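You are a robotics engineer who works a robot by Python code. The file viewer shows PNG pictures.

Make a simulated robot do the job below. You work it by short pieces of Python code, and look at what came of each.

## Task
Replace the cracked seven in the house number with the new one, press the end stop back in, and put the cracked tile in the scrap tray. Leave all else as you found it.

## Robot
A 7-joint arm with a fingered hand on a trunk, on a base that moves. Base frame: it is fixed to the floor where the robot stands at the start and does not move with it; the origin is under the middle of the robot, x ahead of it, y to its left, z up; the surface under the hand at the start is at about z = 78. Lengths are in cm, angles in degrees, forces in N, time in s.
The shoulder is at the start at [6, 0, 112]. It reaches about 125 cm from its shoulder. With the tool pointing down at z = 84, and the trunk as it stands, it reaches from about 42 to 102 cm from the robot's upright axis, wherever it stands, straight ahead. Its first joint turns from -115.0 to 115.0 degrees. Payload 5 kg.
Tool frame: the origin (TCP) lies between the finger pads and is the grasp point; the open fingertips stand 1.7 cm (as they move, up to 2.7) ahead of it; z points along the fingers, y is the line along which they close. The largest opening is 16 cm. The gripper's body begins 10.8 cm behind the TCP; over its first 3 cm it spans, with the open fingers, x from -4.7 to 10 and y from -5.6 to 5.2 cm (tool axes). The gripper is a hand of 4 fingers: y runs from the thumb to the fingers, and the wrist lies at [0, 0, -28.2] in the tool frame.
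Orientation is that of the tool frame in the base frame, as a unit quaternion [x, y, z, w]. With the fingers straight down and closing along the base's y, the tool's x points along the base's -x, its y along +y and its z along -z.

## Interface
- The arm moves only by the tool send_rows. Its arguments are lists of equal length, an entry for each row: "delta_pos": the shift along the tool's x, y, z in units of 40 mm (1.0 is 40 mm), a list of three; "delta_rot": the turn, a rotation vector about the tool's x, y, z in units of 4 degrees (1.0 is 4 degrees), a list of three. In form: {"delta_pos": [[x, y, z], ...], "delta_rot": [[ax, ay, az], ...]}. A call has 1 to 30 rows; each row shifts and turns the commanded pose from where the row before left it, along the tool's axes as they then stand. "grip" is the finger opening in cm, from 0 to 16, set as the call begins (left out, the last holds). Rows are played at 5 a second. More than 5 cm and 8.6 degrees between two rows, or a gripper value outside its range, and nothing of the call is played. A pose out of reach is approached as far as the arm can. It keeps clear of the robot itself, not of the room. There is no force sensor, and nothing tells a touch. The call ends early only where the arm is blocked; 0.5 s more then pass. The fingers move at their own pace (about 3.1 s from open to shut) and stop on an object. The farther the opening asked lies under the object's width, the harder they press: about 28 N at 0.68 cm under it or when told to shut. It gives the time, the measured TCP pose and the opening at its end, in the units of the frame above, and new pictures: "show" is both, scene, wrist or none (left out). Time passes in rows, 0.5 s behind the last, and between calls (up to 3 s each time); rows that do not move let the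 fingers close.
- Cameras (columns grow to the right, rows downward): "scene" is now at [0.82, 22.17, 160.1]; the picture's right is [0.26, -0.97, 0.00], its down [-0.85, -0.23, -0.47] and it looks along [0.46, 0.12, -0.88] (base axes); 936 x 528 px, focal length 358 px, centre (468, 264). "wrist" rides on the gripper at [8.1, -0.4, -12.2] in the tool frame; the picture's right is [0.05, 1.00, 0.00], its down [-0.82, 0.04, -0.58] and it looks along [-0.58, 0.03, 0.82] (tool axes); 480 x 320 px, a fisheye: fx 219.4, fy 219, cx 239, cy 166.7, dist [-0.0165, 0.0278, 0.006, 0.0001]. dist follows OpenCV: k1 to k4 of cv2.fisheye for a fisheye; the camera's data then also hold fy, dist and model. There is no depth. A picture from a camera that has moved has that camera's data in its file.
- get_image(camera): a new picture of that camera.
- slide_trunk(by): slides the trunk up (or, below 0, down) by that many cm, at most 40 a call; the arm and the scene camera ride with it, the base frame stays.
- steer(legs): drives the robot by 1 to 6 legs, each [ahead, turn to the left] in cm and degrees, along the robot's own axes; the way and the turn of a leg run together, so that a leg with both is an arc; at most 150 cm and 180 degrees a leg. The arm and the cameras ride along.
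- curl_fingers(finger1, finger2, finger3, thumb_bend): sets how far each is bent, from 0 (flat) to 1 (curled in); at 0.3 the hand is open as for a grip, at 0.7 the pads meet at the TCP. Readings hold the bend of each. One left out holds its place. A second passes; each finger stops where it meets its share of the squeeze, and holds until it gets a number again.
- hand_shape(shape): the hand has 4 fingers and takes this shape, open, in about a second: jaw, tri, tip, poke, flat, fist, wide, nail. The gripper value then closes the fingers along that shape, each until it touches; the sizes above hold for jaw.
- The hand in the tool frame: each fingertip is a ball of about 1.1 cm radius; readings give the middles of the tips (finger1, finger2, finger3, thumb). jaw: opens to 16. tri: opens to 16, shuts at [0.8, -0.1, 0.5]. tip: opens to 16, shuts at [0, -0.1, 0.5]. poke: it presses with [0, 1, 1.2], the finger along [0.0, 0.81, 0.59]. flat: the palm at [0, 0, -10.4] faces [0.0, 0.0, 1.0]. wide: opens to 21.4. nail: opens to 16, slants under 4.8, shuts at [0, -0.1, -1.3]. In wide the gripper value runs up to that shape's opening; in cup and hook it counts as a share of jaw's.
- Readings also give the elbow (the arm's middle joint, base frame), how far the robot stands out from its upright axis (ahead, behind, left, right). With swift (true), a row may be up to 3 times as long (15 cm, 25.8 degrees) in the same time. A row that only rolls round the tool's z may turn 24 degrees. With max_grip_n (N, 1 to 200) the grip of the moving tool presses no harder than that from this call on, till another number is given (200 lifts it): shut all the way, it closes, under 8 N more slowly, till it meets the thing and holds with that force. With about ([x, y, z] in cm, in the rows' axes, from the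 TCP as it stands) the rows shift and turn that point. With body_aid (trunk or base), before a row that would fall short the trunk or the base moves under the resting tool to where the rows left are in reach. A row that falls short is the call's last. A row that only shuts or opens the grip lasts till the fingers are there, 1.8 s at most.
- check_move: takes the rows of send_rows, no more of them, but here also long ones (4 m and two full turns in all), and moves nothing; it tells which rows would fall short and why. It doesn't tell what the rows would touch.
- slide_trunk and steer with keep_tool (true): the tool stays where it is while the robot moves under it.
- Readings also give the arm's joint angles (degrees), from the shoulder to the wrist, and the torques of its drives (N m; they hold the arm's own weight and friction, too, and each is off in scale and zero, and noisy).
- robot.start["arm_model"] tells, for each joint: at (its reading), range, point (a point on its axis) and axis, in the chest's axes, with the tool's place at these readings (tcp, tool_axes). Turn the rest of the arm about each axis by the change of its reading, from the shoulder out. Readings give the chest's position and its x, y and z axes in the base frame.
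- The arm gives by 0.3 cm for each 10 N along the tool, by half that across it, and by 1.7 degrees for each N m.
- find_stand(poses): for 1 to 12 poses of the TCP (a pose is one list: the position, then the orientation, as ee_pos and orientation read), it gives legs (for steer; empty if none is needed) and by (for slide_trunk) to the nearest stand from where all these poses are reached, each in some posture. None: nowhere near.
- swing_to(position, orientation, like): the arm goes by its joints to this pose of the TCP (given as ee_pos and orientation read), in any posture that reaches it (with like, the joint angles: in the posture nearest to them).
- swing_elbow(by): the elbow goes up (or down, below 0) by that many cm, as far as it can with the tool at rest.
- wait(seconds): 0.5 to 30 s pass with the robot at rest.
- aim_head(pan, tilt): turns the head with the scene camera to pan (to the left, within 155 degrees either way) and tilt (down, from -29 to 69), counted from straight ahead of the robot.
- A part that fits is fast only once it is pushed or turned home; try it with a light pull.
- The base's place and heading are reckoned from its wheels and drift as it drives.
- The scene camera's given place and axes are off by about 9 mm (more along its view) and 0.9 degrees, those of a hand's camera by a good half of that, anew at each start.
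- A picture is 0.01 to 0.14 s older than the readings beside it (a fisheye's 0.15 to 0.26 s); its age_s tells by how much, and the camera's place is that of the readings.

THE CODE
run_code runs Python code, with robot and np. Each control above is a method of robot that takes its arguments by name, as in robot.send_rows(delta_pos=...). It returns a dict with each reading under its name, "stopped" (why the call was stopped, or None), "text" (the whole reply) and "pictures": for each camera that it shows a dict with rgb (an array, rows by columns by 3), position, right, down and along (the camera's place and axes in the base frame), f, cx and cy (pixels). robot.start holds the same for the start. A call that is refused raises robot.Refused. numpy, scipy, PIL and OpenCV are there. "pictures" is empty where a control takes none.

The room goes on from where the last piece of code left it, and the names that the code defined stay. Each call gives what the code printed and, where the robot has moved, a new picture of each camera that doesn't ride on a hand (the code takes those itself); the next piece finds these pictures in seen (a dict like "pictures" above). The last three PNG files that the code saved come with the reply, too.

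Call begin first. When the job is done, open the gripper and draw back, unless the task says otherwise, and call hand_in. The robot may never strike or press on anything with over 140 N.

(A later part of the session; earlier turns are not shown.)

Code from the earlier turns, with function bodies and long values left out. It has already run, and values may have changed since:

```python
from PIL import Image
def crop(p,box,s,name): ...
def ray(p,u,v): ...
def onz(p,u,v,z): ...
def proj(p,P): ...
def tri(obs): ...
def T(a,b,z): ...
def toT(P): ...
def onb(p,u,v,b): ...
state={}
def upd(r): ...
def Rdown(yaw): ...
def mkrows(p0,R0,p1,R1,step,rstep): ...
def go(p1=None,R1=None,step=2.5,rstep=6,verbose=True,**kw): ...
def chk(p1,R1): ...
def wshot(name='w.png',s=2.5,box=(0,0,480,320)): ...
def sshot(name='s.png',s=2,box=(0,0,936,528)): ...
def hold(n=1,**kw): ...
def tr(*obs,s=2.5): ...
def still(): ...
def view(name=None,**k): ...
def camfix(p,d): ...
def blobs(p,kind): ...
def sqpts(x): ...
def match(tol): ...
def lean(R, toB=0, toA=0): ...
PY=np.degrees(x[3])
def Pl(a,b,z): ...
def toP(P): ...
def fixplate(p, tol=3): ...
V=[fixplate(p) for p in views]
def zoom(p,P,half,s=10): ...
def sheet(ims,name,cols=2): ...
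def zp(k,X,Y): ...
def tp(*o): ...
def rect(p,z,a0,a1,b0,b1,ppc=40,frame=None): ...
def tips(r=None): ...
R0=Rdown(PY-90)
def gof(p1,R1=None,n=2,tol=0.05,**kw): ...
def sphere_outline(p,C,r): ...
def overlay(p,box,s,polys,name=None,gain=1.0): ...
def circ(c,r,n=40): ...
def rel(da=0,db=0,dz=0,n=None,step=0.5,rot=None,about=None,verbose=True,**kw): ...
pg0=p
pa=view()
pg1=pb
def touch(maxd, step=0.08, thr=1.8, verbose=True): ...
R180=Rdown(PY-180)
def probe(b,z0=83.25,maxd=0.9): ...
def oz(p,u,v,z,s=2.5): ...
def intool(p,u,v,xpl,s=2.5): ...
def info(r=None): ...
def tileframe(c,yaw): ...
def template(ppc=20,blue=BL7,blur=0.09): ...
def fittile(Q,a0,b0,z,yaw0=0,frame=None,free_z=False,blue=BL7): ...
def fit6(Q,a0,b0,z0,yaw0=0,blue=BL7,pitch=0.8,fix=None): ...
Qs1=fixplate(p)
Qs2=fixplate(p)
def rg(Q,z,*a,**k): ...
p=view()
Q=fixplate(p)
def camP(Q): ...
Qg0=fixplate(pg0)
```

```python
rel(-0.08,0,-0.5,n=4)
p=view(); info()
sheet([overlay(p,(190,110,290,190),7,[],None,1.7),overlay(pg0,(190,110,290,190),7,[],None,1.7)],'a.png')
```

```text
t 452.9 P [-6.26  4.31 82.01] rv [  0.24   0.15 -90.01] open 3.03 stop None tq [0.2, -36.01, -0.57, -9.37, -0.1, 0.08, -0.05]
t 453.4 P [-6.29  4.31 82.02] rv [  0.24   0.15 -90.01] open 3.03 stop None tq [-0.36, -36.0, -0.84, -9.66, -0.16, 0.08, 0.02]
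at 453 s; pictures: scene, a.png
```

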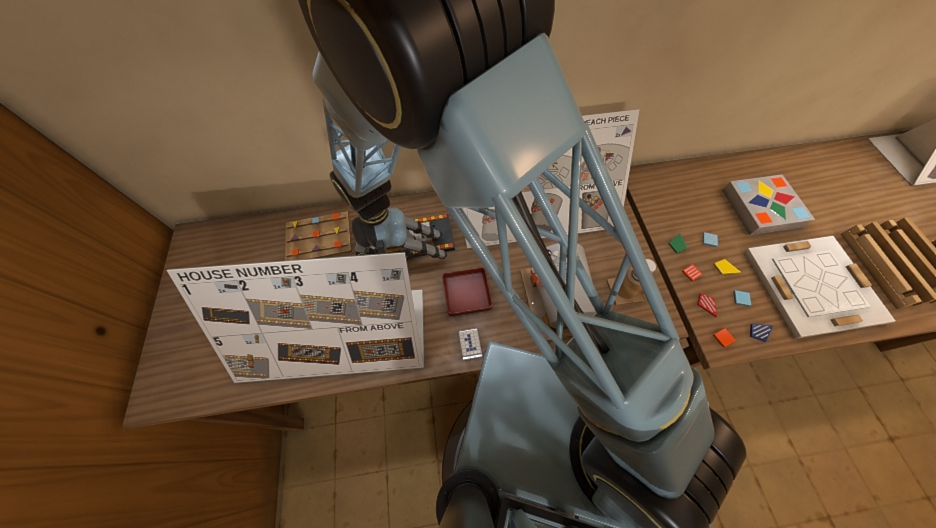

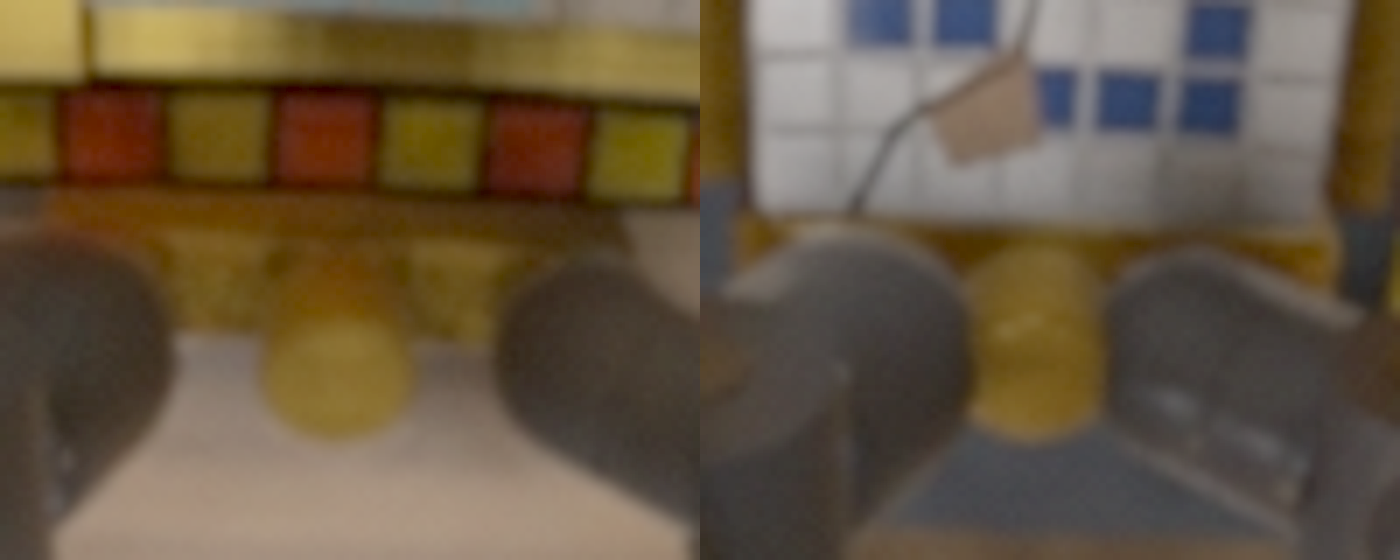

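```python
rel(0,0,0.08)
hold(grip=0.85,max_grip_n=20); r=hold(3); info(); print(r['fingertips'],r['bend'])
p0=view()
rel(-0.1,0,0.8,step=0.15); print(state['r']['fingertips'])
rel(0,0,3,step=0.5)
p1=view()
sheet([overlay(p0,(190,110,290,190),7,[],None,1.7),overlay(pg0,(190,110,290,190),7,[],None,1.7),overlay(p1,(190,110,290,190),7,[],None,1.7),overlay(pg1,(190,110,290,190),7,[],None,1.7)],'a.png')
```

```text
t 453.6 P [-6.29  4.31 82.02] rv [  0.24   0.15 -90.01] open 3.03 stop None tq [-0.29, -36.12, -0.92, -9.57, -0.17, 0.03, -0.01]
t 456.1 P [-6.29  4.29 82.03] rv [  0.46   0.02 -90.26] open 1.38 stop None tq [-0.99, -36.33, -0.78, -10.17, -0.19, -0.11, -0.05]
[[2.98, 9.94, 0.12], [-0.01, 1.54, 0.49], [-2.97, 9.52, 0.46], [0.0, -1.76, 0.33]] [0.23, 0.68, 0.27, 0.67]
t 458.4 P [-6.39  4.28 82.98] rv [  0.42   0.19 -90.01] open 1.38 stop None tq [-1.46, -36.3, -1.53, -10.15, 0.15, -0.03, -0.18]
[[3.02, 9.65, 0.32], [-0.01, 1.54, 0.49], [-2.96, 9.43, 0.45], [0.0, -1.76, 0.33]]
t 459.9 P [-6.45  4.2  86.03] rv [  0.42   0.19 -90.01] open 1.38 stop None tq [-0.06, -34.91, -0.78, -10.37, -0.18, 0.12, -0.01]
at 460 s; pictures: scene, a.png
```

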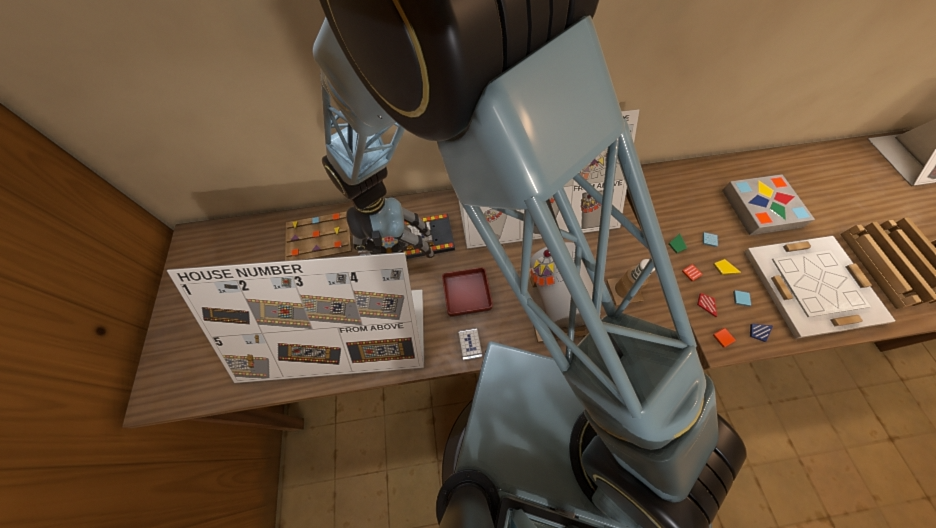

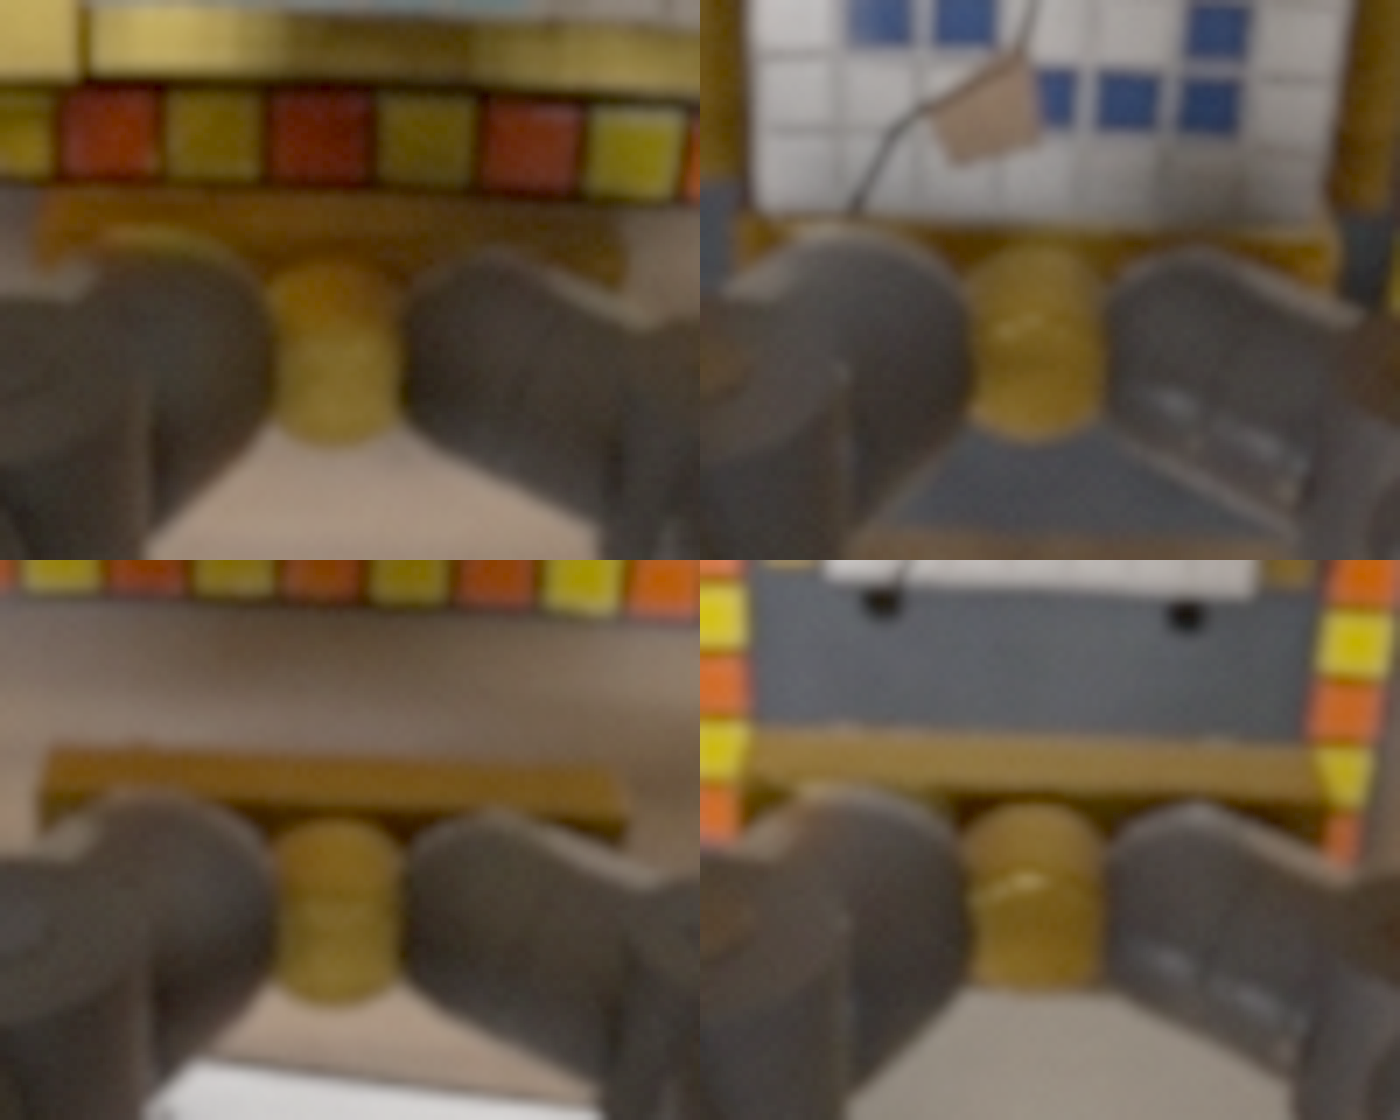

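```python
go(Pl(-5,3,91),R180,step=1.5)
go(Pl(0,-2,91),R0,rstep=5)
gof(Pl(0,-8.7,85),R0,step=1.5)
rel(0,0,84.2-state['p'][2])
h=touch(1.2,thr=1.6)
zt=state['p'][2]
p=view(); Qt=fixplate(p); print(fit6(Qt,0,-4.35,81,pitch=0.785))
rel(0,0,0.6)
gof(Pl(-0.04,-7.42,zt+1.47),R0,n=1)
p=view(); Q=fixplate(p); Qa=fixplate(pa); info(); print(Q['n'],Qa['n'],camP(Q),camP(Qa))
sheet([rg(Qa,82.05,-4.5,4.5,-10,-5,110),rg(Q,82.05,-4.5,4.5,-10,-5,110)],'a.png')
rg(Qt,80.58,-4.5,4.5,-11,-5,110).save('b.png')
```

```text
t 461.8 P [-4.98  2.98 90.94] rv [ -0.28   0.02 -90.01] open 1.37 stop None tq [-0.65, -33.89, -0.65, -11.56, -0.2, 0.0, 0.02]
t 466.0 P [-0.09 -2.   90.97] rv [ 0.    0.   -0.01] open 1.37 stop None tq [0.68, -34.6, 2.99, -12.19, -0.25, -0.1, -0.04]
t 468.7 P [ 0.05 -8.68 84.89] rv [ 0.04 -0.16 -0.17] open 1.37 stop None tq [-0.41, -35.98, 2.84, -10.23, -0.19, -0.13, 0.03]
t 469.4 P [ 0.02 -8.59 84.15] rv [ 0.    0.   -0.17] open 1.37 stop None tq [-0.48, -36.77, 3.0, -10.29, -0.19, -0.11, 0.03]
[[  0.08   0.16   0.24   0.32   0.4    0.48   0.56   0.64   0.72]
 [ 84.09  83.98  83.9   83.94  83.93  83.86  83.69  83.69  83.66]
 [-46.44 -46.3  -46.1  -45.98 -45.88 -46.43 -45.08 -44.98 -43.19]]
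t 474.0 P [-0.18 -8.74 83.66] rv [-0.12 -0.2  -0.33] open 1.39 stop None tq [-0.69, -33.59, 2.74, -9.6, -0.18, -0.3, 0.04]
(array([ 0.03, -4.29, 81.05,  5.1 ,  0.23, -0.01]), np.float64(0.906))
t 475.3 P [-0.13 -8.79 84.09] rv [ 0.04 -0.16 -0.27] open 1.36 stop None tq [0.36, -35.32, 3.42, -10.69, -0.06, -0.02, -0.05]
t 476.5 P [-0.03 -7.51 85.2 ] rv [ 0.35 -0.08  0.24] open 1.36 stop None tq [-0.03, -35.71, 3.32, -10.89, -0.11, 0.02, -0.01]
t 477.0 P [-0.05 -7.53 85.21] rv [0.32 0.08 0.24] open 1.36 stop None tq [-0.23, -35.63, 3.33, -10.38, -0.13, -0.04, 0.0]
24 24 [-0.35  0.71 97.33] [-0.3   0.71 97.16]
at 477 s; pictures: scene, a.png, b.png
```

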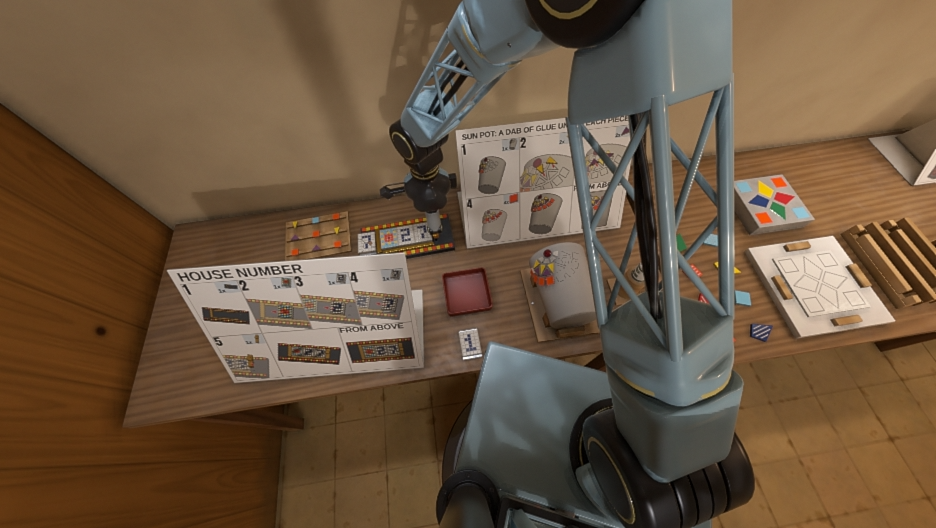

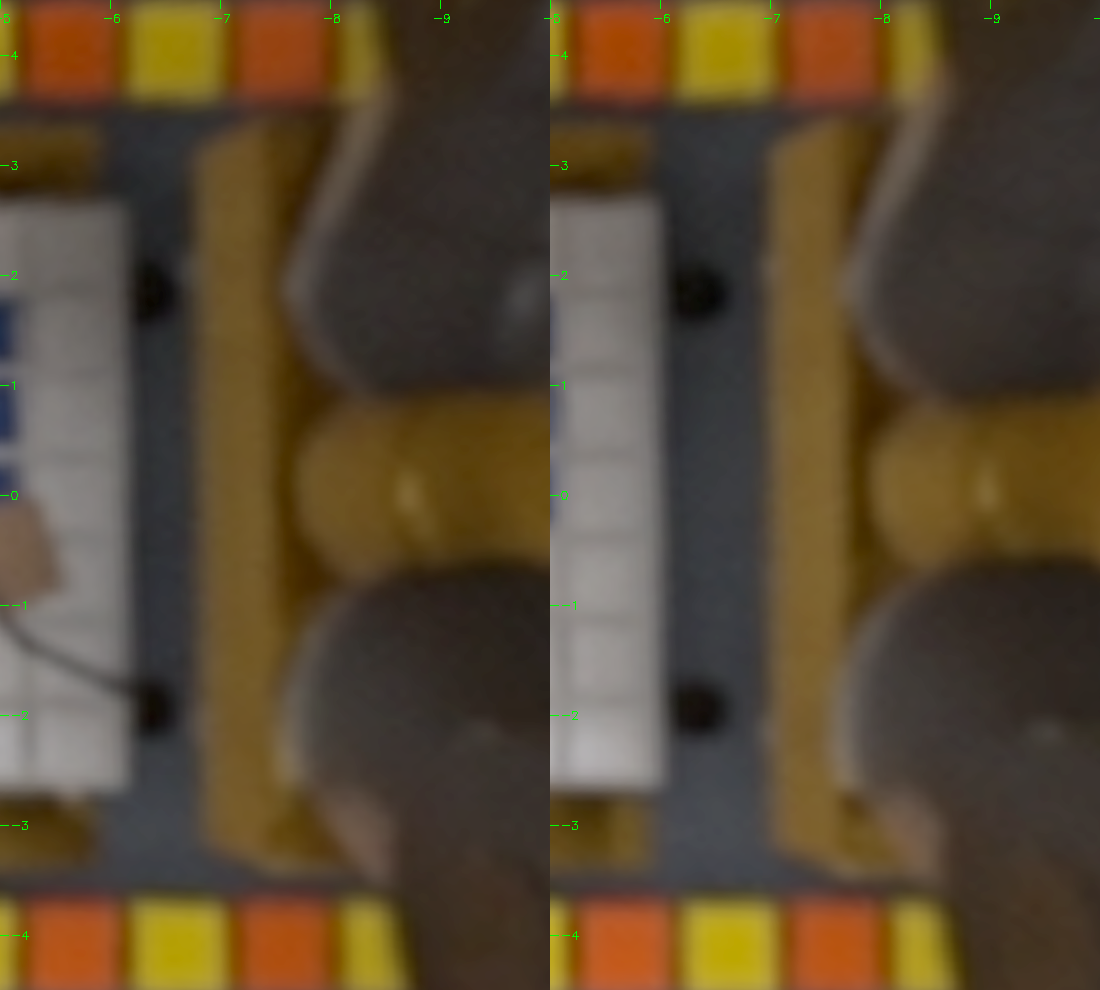

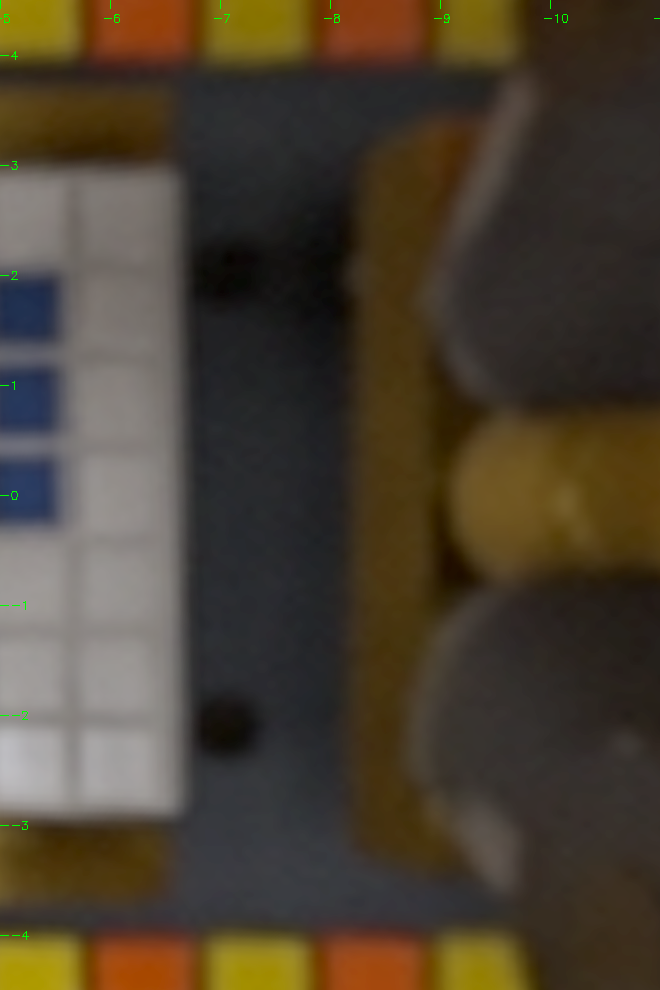

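```python
rel(0.02,0.15,0)
rel(0,0,zt+0.35-state['p'][2],step=0.3)
p=view(); Q=fixplate(p); info()
zb=80.58+state['p'][2]-zt
ims=[rg(Q,zb,-4.5,4.5,-10,-5,110)]
h=touch(1.3,thr=2.2)
p=view(); Q=fixplate(p); ims.append(rg(Q,80.58+state['p'][2]-zt,-4.5,4.5,-10,-5,110))
sheet(ims,'a.png')
```

```text
t 477.4 P [ 0.03 -7.37 85.08] rv [0.32 0.08 0.24] open 1.36 stop None tq [-0.19, -35.88, 2.96, -10.89, -0.21, 0.01, 0.05]
t 478.7 P [ 0.07 -7.43 84.23] rv [ 0.35 -0.08  0.24] open 1.36 stop None tq [0.21, -36.7, 3.08, -10.39, -0.2, -0.14, -0.03]
t 479.2 P [ 0.08 -7.45 84.23] rv [0.32 0.08 0.24] open 1.36 stop None tq [-0.27, -36.37, 3.25, -10.31, -0.14, -0.06, 0.01]
[[  0.08   0.16   0.24   0.32   0.4    0.48   0.56   0.64   0.72   0.8    0.88   0.96   1.04   1.12   1.2    1.28   1.36]
 [ 84.16  83.95  84.05  84.04  83.75  83.69  83.51  83.5   83.45  83.28  83.24  83.21  83.2   83.12  83.07  82.92  82.91]
 [-46.64 -46.84 -46.28 -46.88 -46.16 -46.68 -46.66 -46.17 -46.6  -47.54 -47.17 -47.03 -47.11 -46.82 -46.83 -47.81 -46.69]]
t 487.2 P [-0.   -7.32 82.91] rv [0.32 0.08 0.24] open 1.36 stop None tq [-0.74, -35.98, 3.18, -10.71, -0.2, -0.37, 0.08]
at 488 s; pictures: scene, a.png
```

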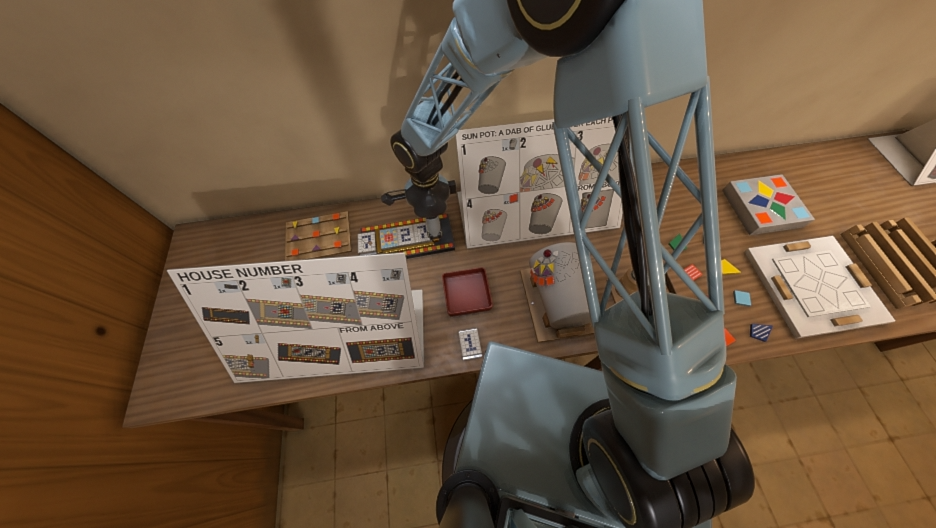

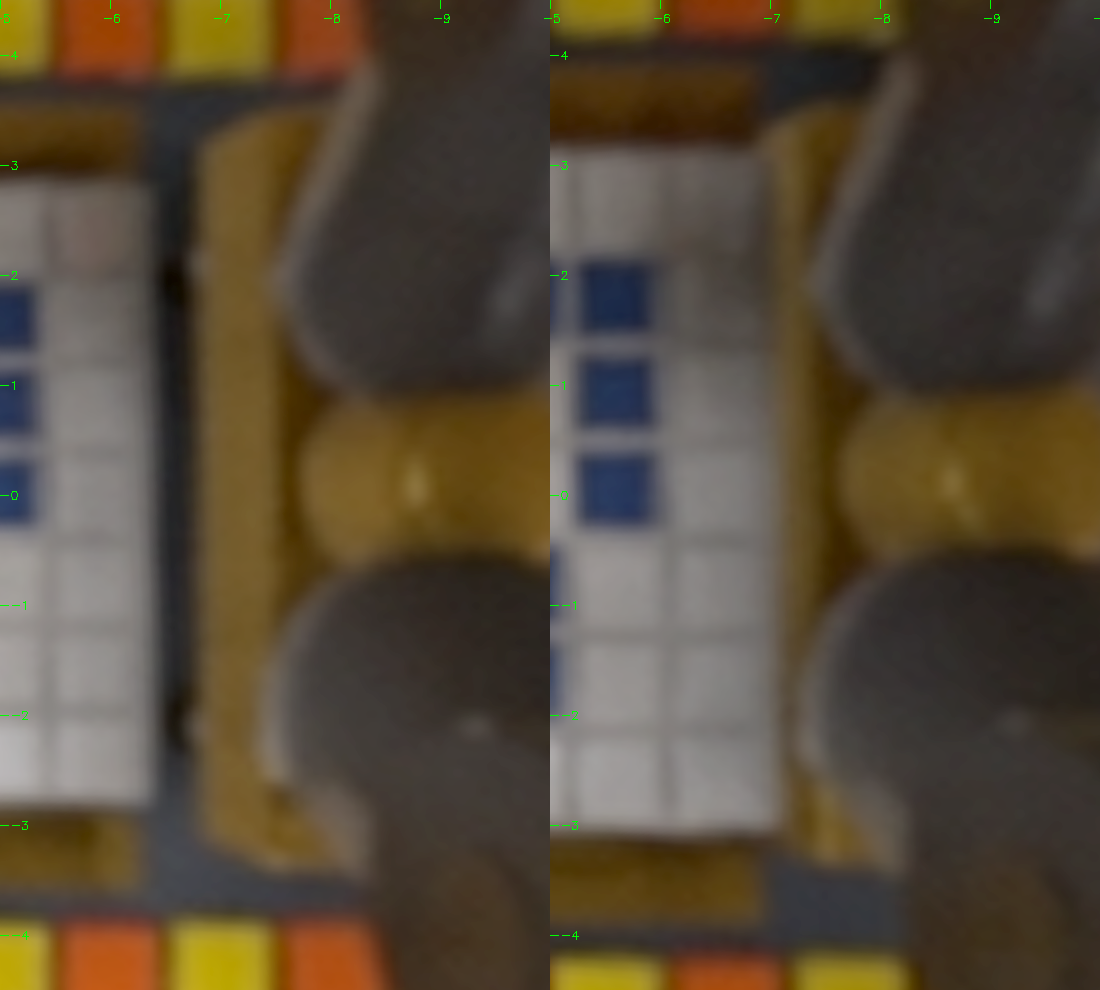

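```python
for i in range(10):
    r=rel(0,0,-0.08)
    if r['joint torques'][1]+r['joint torques'][3]>-30: break
print(r['fingertips'])
p=view(); Q=fixplate(p); print(camP(Q))
sheet([overlay(p,(180,100,300,190),6,[],None,1.7),overlay(pg0,(180,100,300,190),6,[],None,1.7)],'a.png')
```

```text
t 488.2 P [-0.   -7.41 82.7 ] rv [0.32 0.08 0.24] open 1.36 stop None tq [-0.22, -36.27, 2.55, -9.98, -0.29, -0.29, 0.05]
t 488.5 P [-0.   -7.41 82.7 ] rv [ 0.35 -0.08  0.24] open 1.36 stop None tq [0.15, -36.29, 2.61, -10.07, -0.23, -0.28, 0.03]
t 488.9 P [-0.03 -7.39 82.65] rv [ 0.35 -0.08  0.24] open 1.35 stop None tq [0.14, -35.62, 2.33, -10.28, -0.29, -0.49, 0.04]
t 489.3 P [-0.04 -7.37 82.65] rv [0.32 0.08 0.24] open 1.34 stop None tq [0.28, -33.21, 1.73, -10.71, -0.42, -0.82, -0.05]
t 489.7 P [ 0.02 -7.46 82.61] rv [0.32 0.08 0.24] open 1.34 stop None tq [0.28, -31.94, 1.59, -10.34, -0.43, -0.92, -0.06]
t 490.0 P [ 0.02 -7.46 82.61] rv [0.32 0.08 0.24] open 1.34 stop None tq [0.88, -32.22, 1.88, -10.5, -0.46, -0.95, -0.02]
t 490.3 P [ 0.02 -7.46 82.6 ] rv [0.32 0.08 0.24] open 1.34 stop None tq [0.19, -30.43, 1.34, -9.96, -0.49, -1.1, 0.01]
t 490.6 P [ 0.02 -7.46 82.6 ] rv [0.22 0.14 0.24] open 1.34 stop None tq [0.76, -30.81, 1.81, -10.08, -0.48, -1.08, -0.01]
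t 490.9 P [ 0.02 -7.46 82.6 ] rv [0.22 0.14 0.24] open 1.35 stop None tq [0.14, -29.34, 1.16, -9.48, -0.49, -1.21, 0.01]
t 491.3 P [ 0.02 -7.46 82.59] rv [0.22 0.14 0.24] open 1.35 stop None tq [0.02, -27.97, 1.03, -9.23, -0.49, -1.33, -0.03]
[[2.92, 9.48, 0.51], [-0.05, 1.43, 0.55], [-2.96, 9.43, 0.45], [-0.03, -1.86, 0.28]]
[-0.33  0.93 94.75]
at 492 s; pictures: scene, a.png
```

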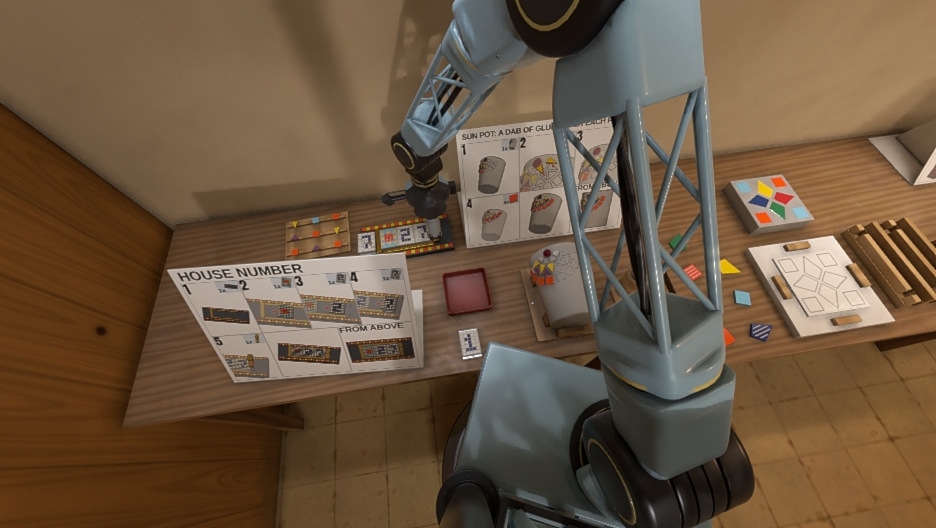

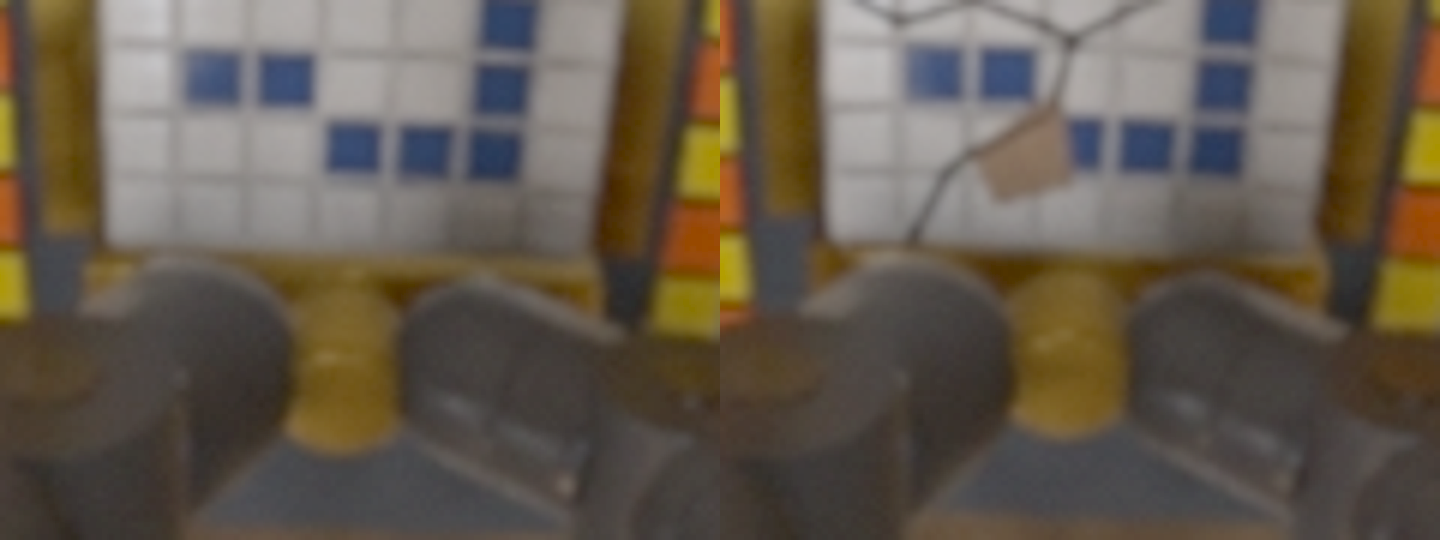

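```python
for i in range(14):
    r=rel(0,0,0.05 if i>3 else 0.08,verbose=False); tq=r['joint torques']
    print(i,toP(state['p']),round(tq[1]+tq[3],2),tq,r['fingertips'][1])
    if tq[1]+tq[3]<-48.3 or state['p'][2]>82.9: break
```

```text
0 [ 0.02 -7.46 82.59] -39.95 [0.72, -30.66, 1.71, -9.29, -0.4, -1.34, -0.01] [-0.05, 1.43, 0.55]
1 [ 0.02 -7.46 82.59] -39.37 [0.4, -30.2, 1.48, -9.17, -0.5, -1.33, 0.02] [-0.05, 1.43, 0.55]
2 [ 0.02 -7.46 82.6 ] -41.61 [0.88, -31.88, 1.83, -9.73, -0.4, -1.17, -0.02] [-0.05, 1.43, 0.55]
3 [ 0.02 -7.46 82.6 ] -43.38 [0.8, -33.19, 1.83, -10.19, -0.4, -1.09, -0.03] [-0.05, 1.43, 0.55]
4 [ 0.02 -7.46 82.61] -45.04 [0.87, -34.35, 2.13, -10.69, -0.39, -0.95, -0.04] [-0.05, 1.43, 0.55]
5 [ 0.02 -7.46 82.62] -45.5 [-0.32, -35.17, 2.63, -10.33, -0.31, -0.45, 0.04] [-0.05, 1.43, 0.55]
6 [ 0.02 -7.46 82.62] -44.62 [-0.04, -34.93, 2.56, -9.69, -0.26, -0.55, 0.02] [-0.05, 1.43, 0.55]
7 [ 0.01 -7.45 82.64] -46.46 [0.36, -36.28, 3.37, -10.18, -0.11, -0.25, -0.03] [-0.05, 1.43, 0.55]
8 [ 0.01 -7.45 82.63] -45.77 [-0.26, -35.77, 3.4, -10.0, -0.13, -0.34, 0.0] [-0.05, 1.43, 0.55]
9 [ 0.01 -7.45 82.64] -45.84 [-0.28, -35.79, 3.24, -10.05, -0.15, -0.35, -0.02] [-0.05, 1.43, 0.55]
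10 [ 0.02 -7.45 82.64] -47.47 [0.75, -36.03, 2.97, -11.44, -0.25, -0.64, -0.03] [-0.05, 1.43, 0.55]
11 [ 0.04 -7.46 82.66] -49.61 [0.85, -37.21, 2.9, -12.4, -0.3, -0.68, -0.03] [-0.05, 1.43, 0.55]
at 496 s; pictures: scene
```

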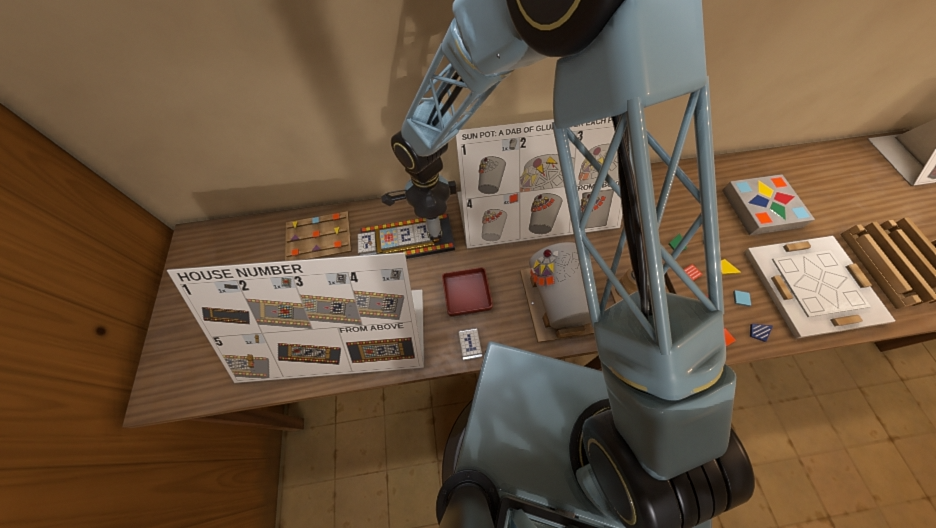

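```python
rel(-0.03,0,-0.45,n=4); rel(0,0,0.28,n=2)
hold(grip=3.0); hold(2); info()
rel(0,0,0.5,n=3); rel(0,0,5,step=1)
hold(1,max_grip_n=200); upd(robot.hand_shape(shape='poke')); hold(5)
gof(Pl(-0.35,-7.5,85.2),R0,step=1)
h=touch(1.2,thr=1.8)
for i in range(10):
    r=rel(0,0,-0.12)
    if r['joint torques'][1]+r['joint torques'][3]>-46.5+20: break
print(r['fingertips'][3])
p=view(); overlay(p,(170,90,310,200),7,[],'a.png',1.7)
rel(0,0,1.5,step=0.3); rel(0,0,3,step=1)
```

```text
t 497.1 P [ 0.02 -7.46 82.61] rv [0.41 0.02 0.4 ] open 1.33 stop None tq [-0.35, -29.99, 1.84, -8.41, -0.27, -0.52, 0.0]
t 497.6 P [ 0.02 -7.46 82.62] rv [0.41 0.02 0.4 ] open 1.32 stop None tq [-0.39, -35.07, 2.63, -9.52, -0.16, -0.43, 0.03]
t 500.2 P [ 0.07 -7.22 82.65] rv [0.32 0.08 0.24] open 2.88 stop None tq [0.23, -35.35, 2.09, -10.56, -0.38, -0.82, 0.04]
t 501.2 P [ 0.   -7.26 83.2 ] rv [0.32 0.08 0.24] open 2.99 stop None tq [0.09, -36.26, 3.48, -9.99, -0.06, 0.01, -0.02]
t 502.6 P [ 0.01 -7.33 87.92] rv [ 0.26 -0.02  0.24] open 2.96 stop None tq [0.51, -34.4, 3.29, -11.27, -0.07, 0.02, -0.04]
t 507.9 P [-0.29 -7.49 85.06] rv [-0.16 -0.04  0.14] open 0.0 stop None tq [-0.09, -34.95, 3.0, -10.55, -0.22, 0.06, 0.05]
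[[  0.08   0.16   0.24   0.32   0.4    0.48   0.56   0.64   0.72]
 [ 84.99  84.9   84.93  84.78  84.65  84.67  84.48  84.46  84.44]
 [-45.38 -46.04 -45.98 -45.53 -46.06 -45.75 -46.28 -44.09 -43.42]]
t 511.7 P [-0.25 -7.5  84.44] rv [-0.16 -0.04  0.24] open 0.0 stop None tq [-0.67, -33.64, 2.81, -9.78, -0.28, -0.46, 0.06]
t 512.3 P [-0.22 -7.5  84.36] rv [-0.16 -0.04  0.24] open 0.0 stop None tq [-0.08, -33.52, 2.92, -9.55, -0.21, -0.3, -0.02]
t 512.7 P [-0.22 -7.51 84.38] rv [-0.16 -0.04  0.24] open 0.0 stop None tq [1.37, -32.8, 1.9, -8.72, -0.32, -0.05, -0.01]
t 513.0 P [-0.25 -7.5  84.36] rv [-0.16 -0.04  0.24] open 0.0 stop None tq [-0.3, -30.72, 2.24, -9.37, -0.33, -0.5, 0.0]
t 513.7 P [-0.41 -7.58 84.35] rv [-0.22 -0.14  0.24] open 0.0 stop None tq [1.68, -29.24, 1.23, -8.08, -0.45, -0.47, -0.02]
t 514.4 P [-0.43 -7.57 84.33] rv [-0.22 -0.14  0.24] open 0.0 stop None tq [-0.24, -27.57, 1.35, -7.75, -0.37, -0.78, 0.05]
t 515.1 P [-0.37 -7.58 84.35] rv [-0.18 -0.29  0.24] open 0.0 stop None tq [1.81, -25.63, 0.44, -7.26, -0.55, -0.6, -0.02]
t 515.6 P [-0.37 -7.57 84.34] rv [-0.18 -0.29  0.24] open 0.0 stop None tq [-0.17, -24.81, 1.14, -6.48, -0.35, -0.8, 0.01]
t 515.9 P [-0.37 -7.57 84.34] rv [-0.18 -0.29  0.24] open 0.0 stop None tq [-0.58, -22.83, 1.24, -5.63, -0.32, -1.06, 0.04]
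t 516.4 P [-0.37 -7.57 84.34] rv [-0.02 -0.26  0.24] open 0.0 stop None tq [0.67, -21.41, 0.7, -5.86, -0.43, -1.5, -0.01]
t 517.1 P [-0.4  -7.57 84.31] rv [-0.02 -0.26  0.24] open 0.0 stop None tq [-0.45, -20.47, 0.75, -5.08, -0.42, -1.45, 0.02]
[0.07, 0.09, 0.3]
t 519.0 P [-0.17 -7.56 84.85] rv [-0.12 -0.2   0.14] open 0.0 stop None tq [-1.09, -32.88, 3.77, -8.77, 0.14, 0.17, -0.05]
t 520.1 P [-0.14 -7.48 87.9 ] rv [-0.16 -0.04  0.24] open 0.0 stop None tq [-0.26, -34.14, 3.24, -11.16, -0.08, 0.03, -0.04]
at 520 s; pictures: scene, a.png
```

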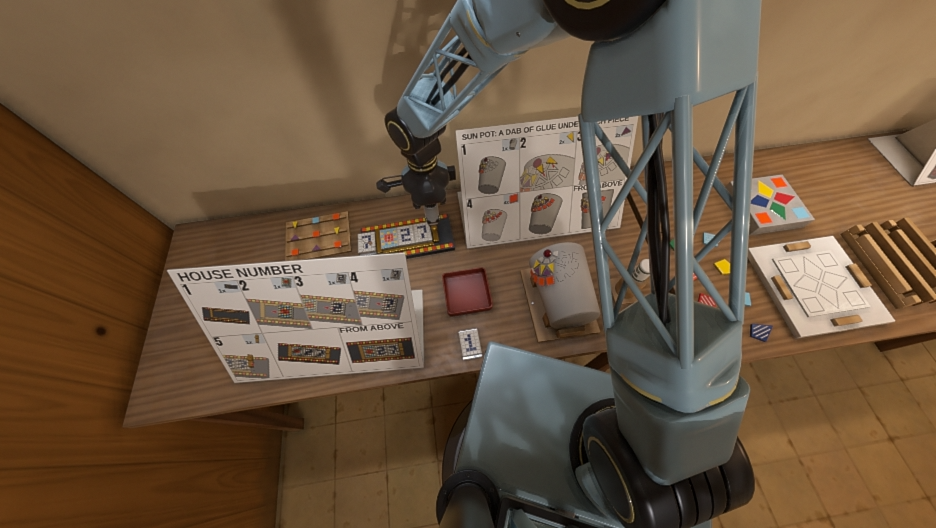

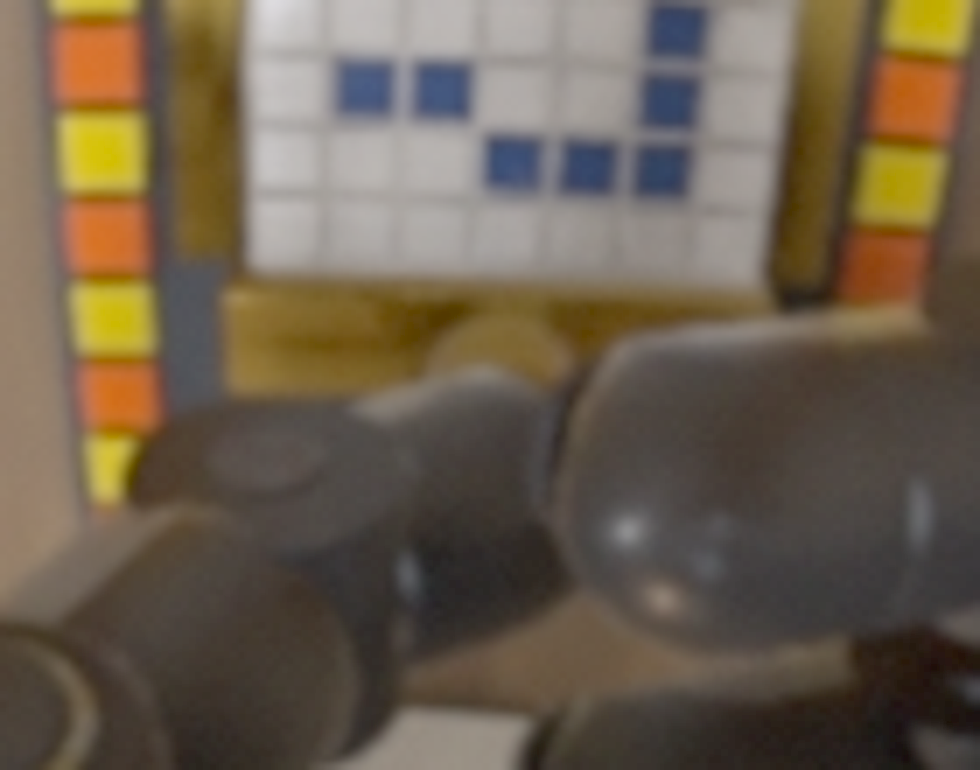

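```python
go(Pl(0,-4,91),R0)
upd(robot.hand_shape(shape='tip')); hold(grip=7.4); hold(2)
go(T(61,27,88),lean(Rdown(26.73-90),30),rstep=5)
p=view(); Q=fixplate(p)
sheet([rg(V[10],81.0,-5,5,-13,-2,60),rg(Q,81.0,-5,5,-13,-2,60)],'a.png')
go(Pl(0,0,91),R0,rstep=5)
gof(Pl(0,10.4,87),Rdown(PY-90-2))
p=view('b.png'); Q=fixplate(p); print(Q['n'],Q['dd'][:3],fittile(Q,0,10.5,81.0))
rg(Q,81.0,-6,6,5,16,60).save('c.png')
```

```text
t 521.1 P [-0.3  -3.89 90.72] rv [-0.32 -0.08 -0.27] open 0.0 stop None tq [-0.71, -34.0, 3.54, -11.77, -0.07, -0.11, 0.05]
t 526.8 P [-0.43 -2.49 88.23] rv [-26.16 -13.46  -0.7 ] open 7.38 stop None tq [-1.2, -39.57, 0.78, -11.05, -0.71, 0.66, 0.08]
t 529.0 P [-0.09  0.12 90.8 ] rv [-0.47 -0.11  0.5 ] open 7.38 stop None tq [0.68, -35.92, 3.46, -12.11, -0.1, 0.07, -0.04]
t 531.4 P [ 0.1  10.45 87.12] rv [-0.02 -0.26 -2.18] open 7.38 stop None tq [-0.05, -39.43, 4.02, -11.77, -0.09, -0.13, -0.01]
41 [-0.16  0.08  0.09] (array([-0.07, 10.3 , -1.93]), np.float64(0.84))
at 532 s; pictures: scene, a.png, b.png, c.png
```

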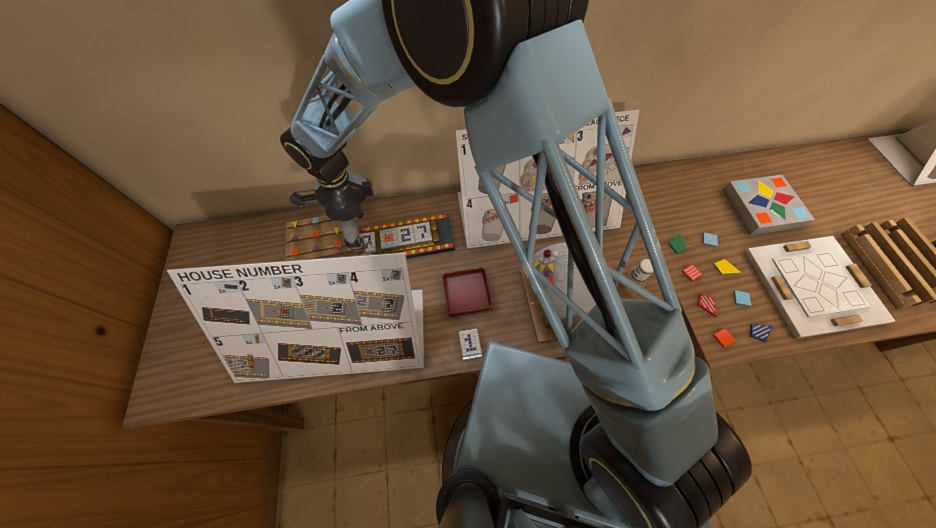

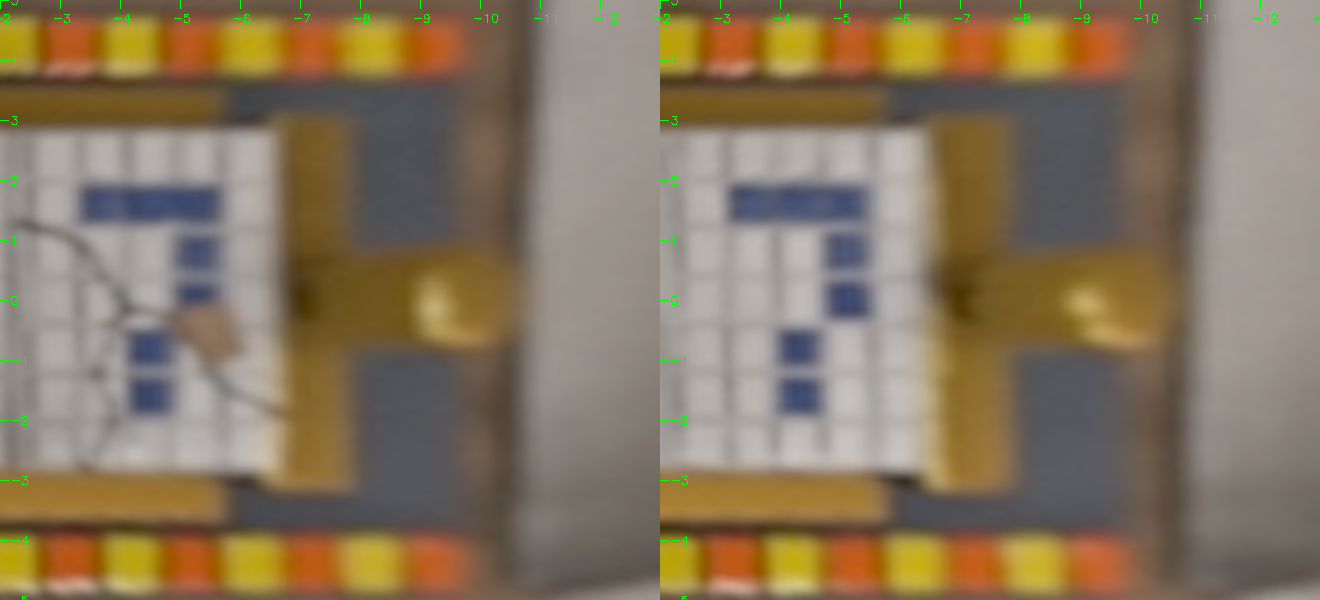

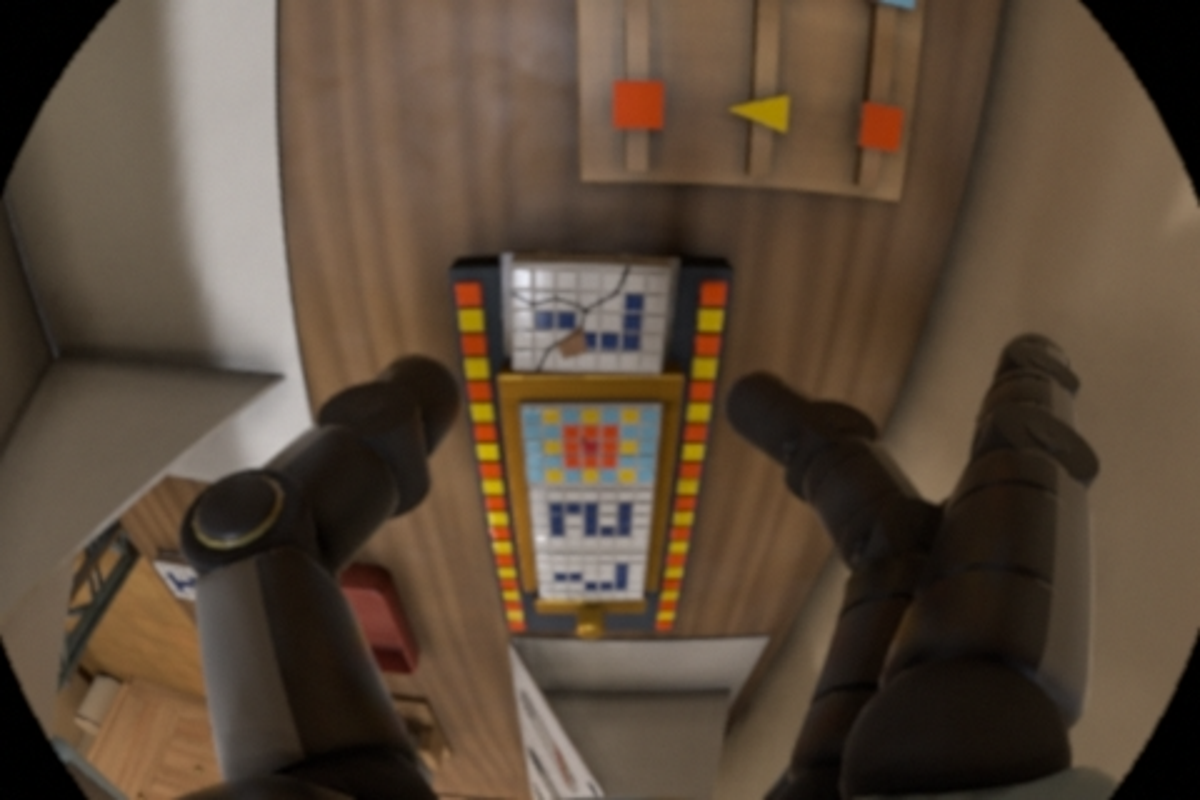

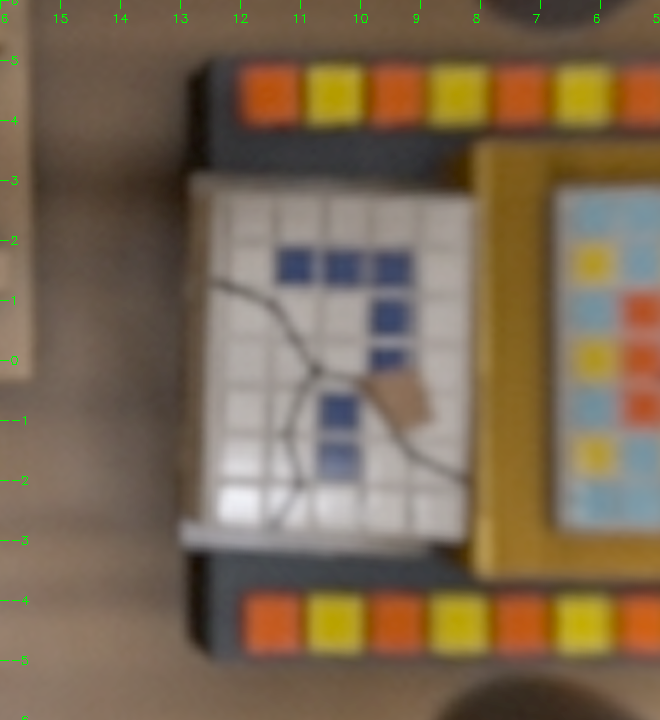

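```python
sheet([rg(V[i],80.2,-26,-8,-23,-5,36) for i in (5,8,11,9)],'a.png')
```

```text
at 532 s; pictures: a.png
```

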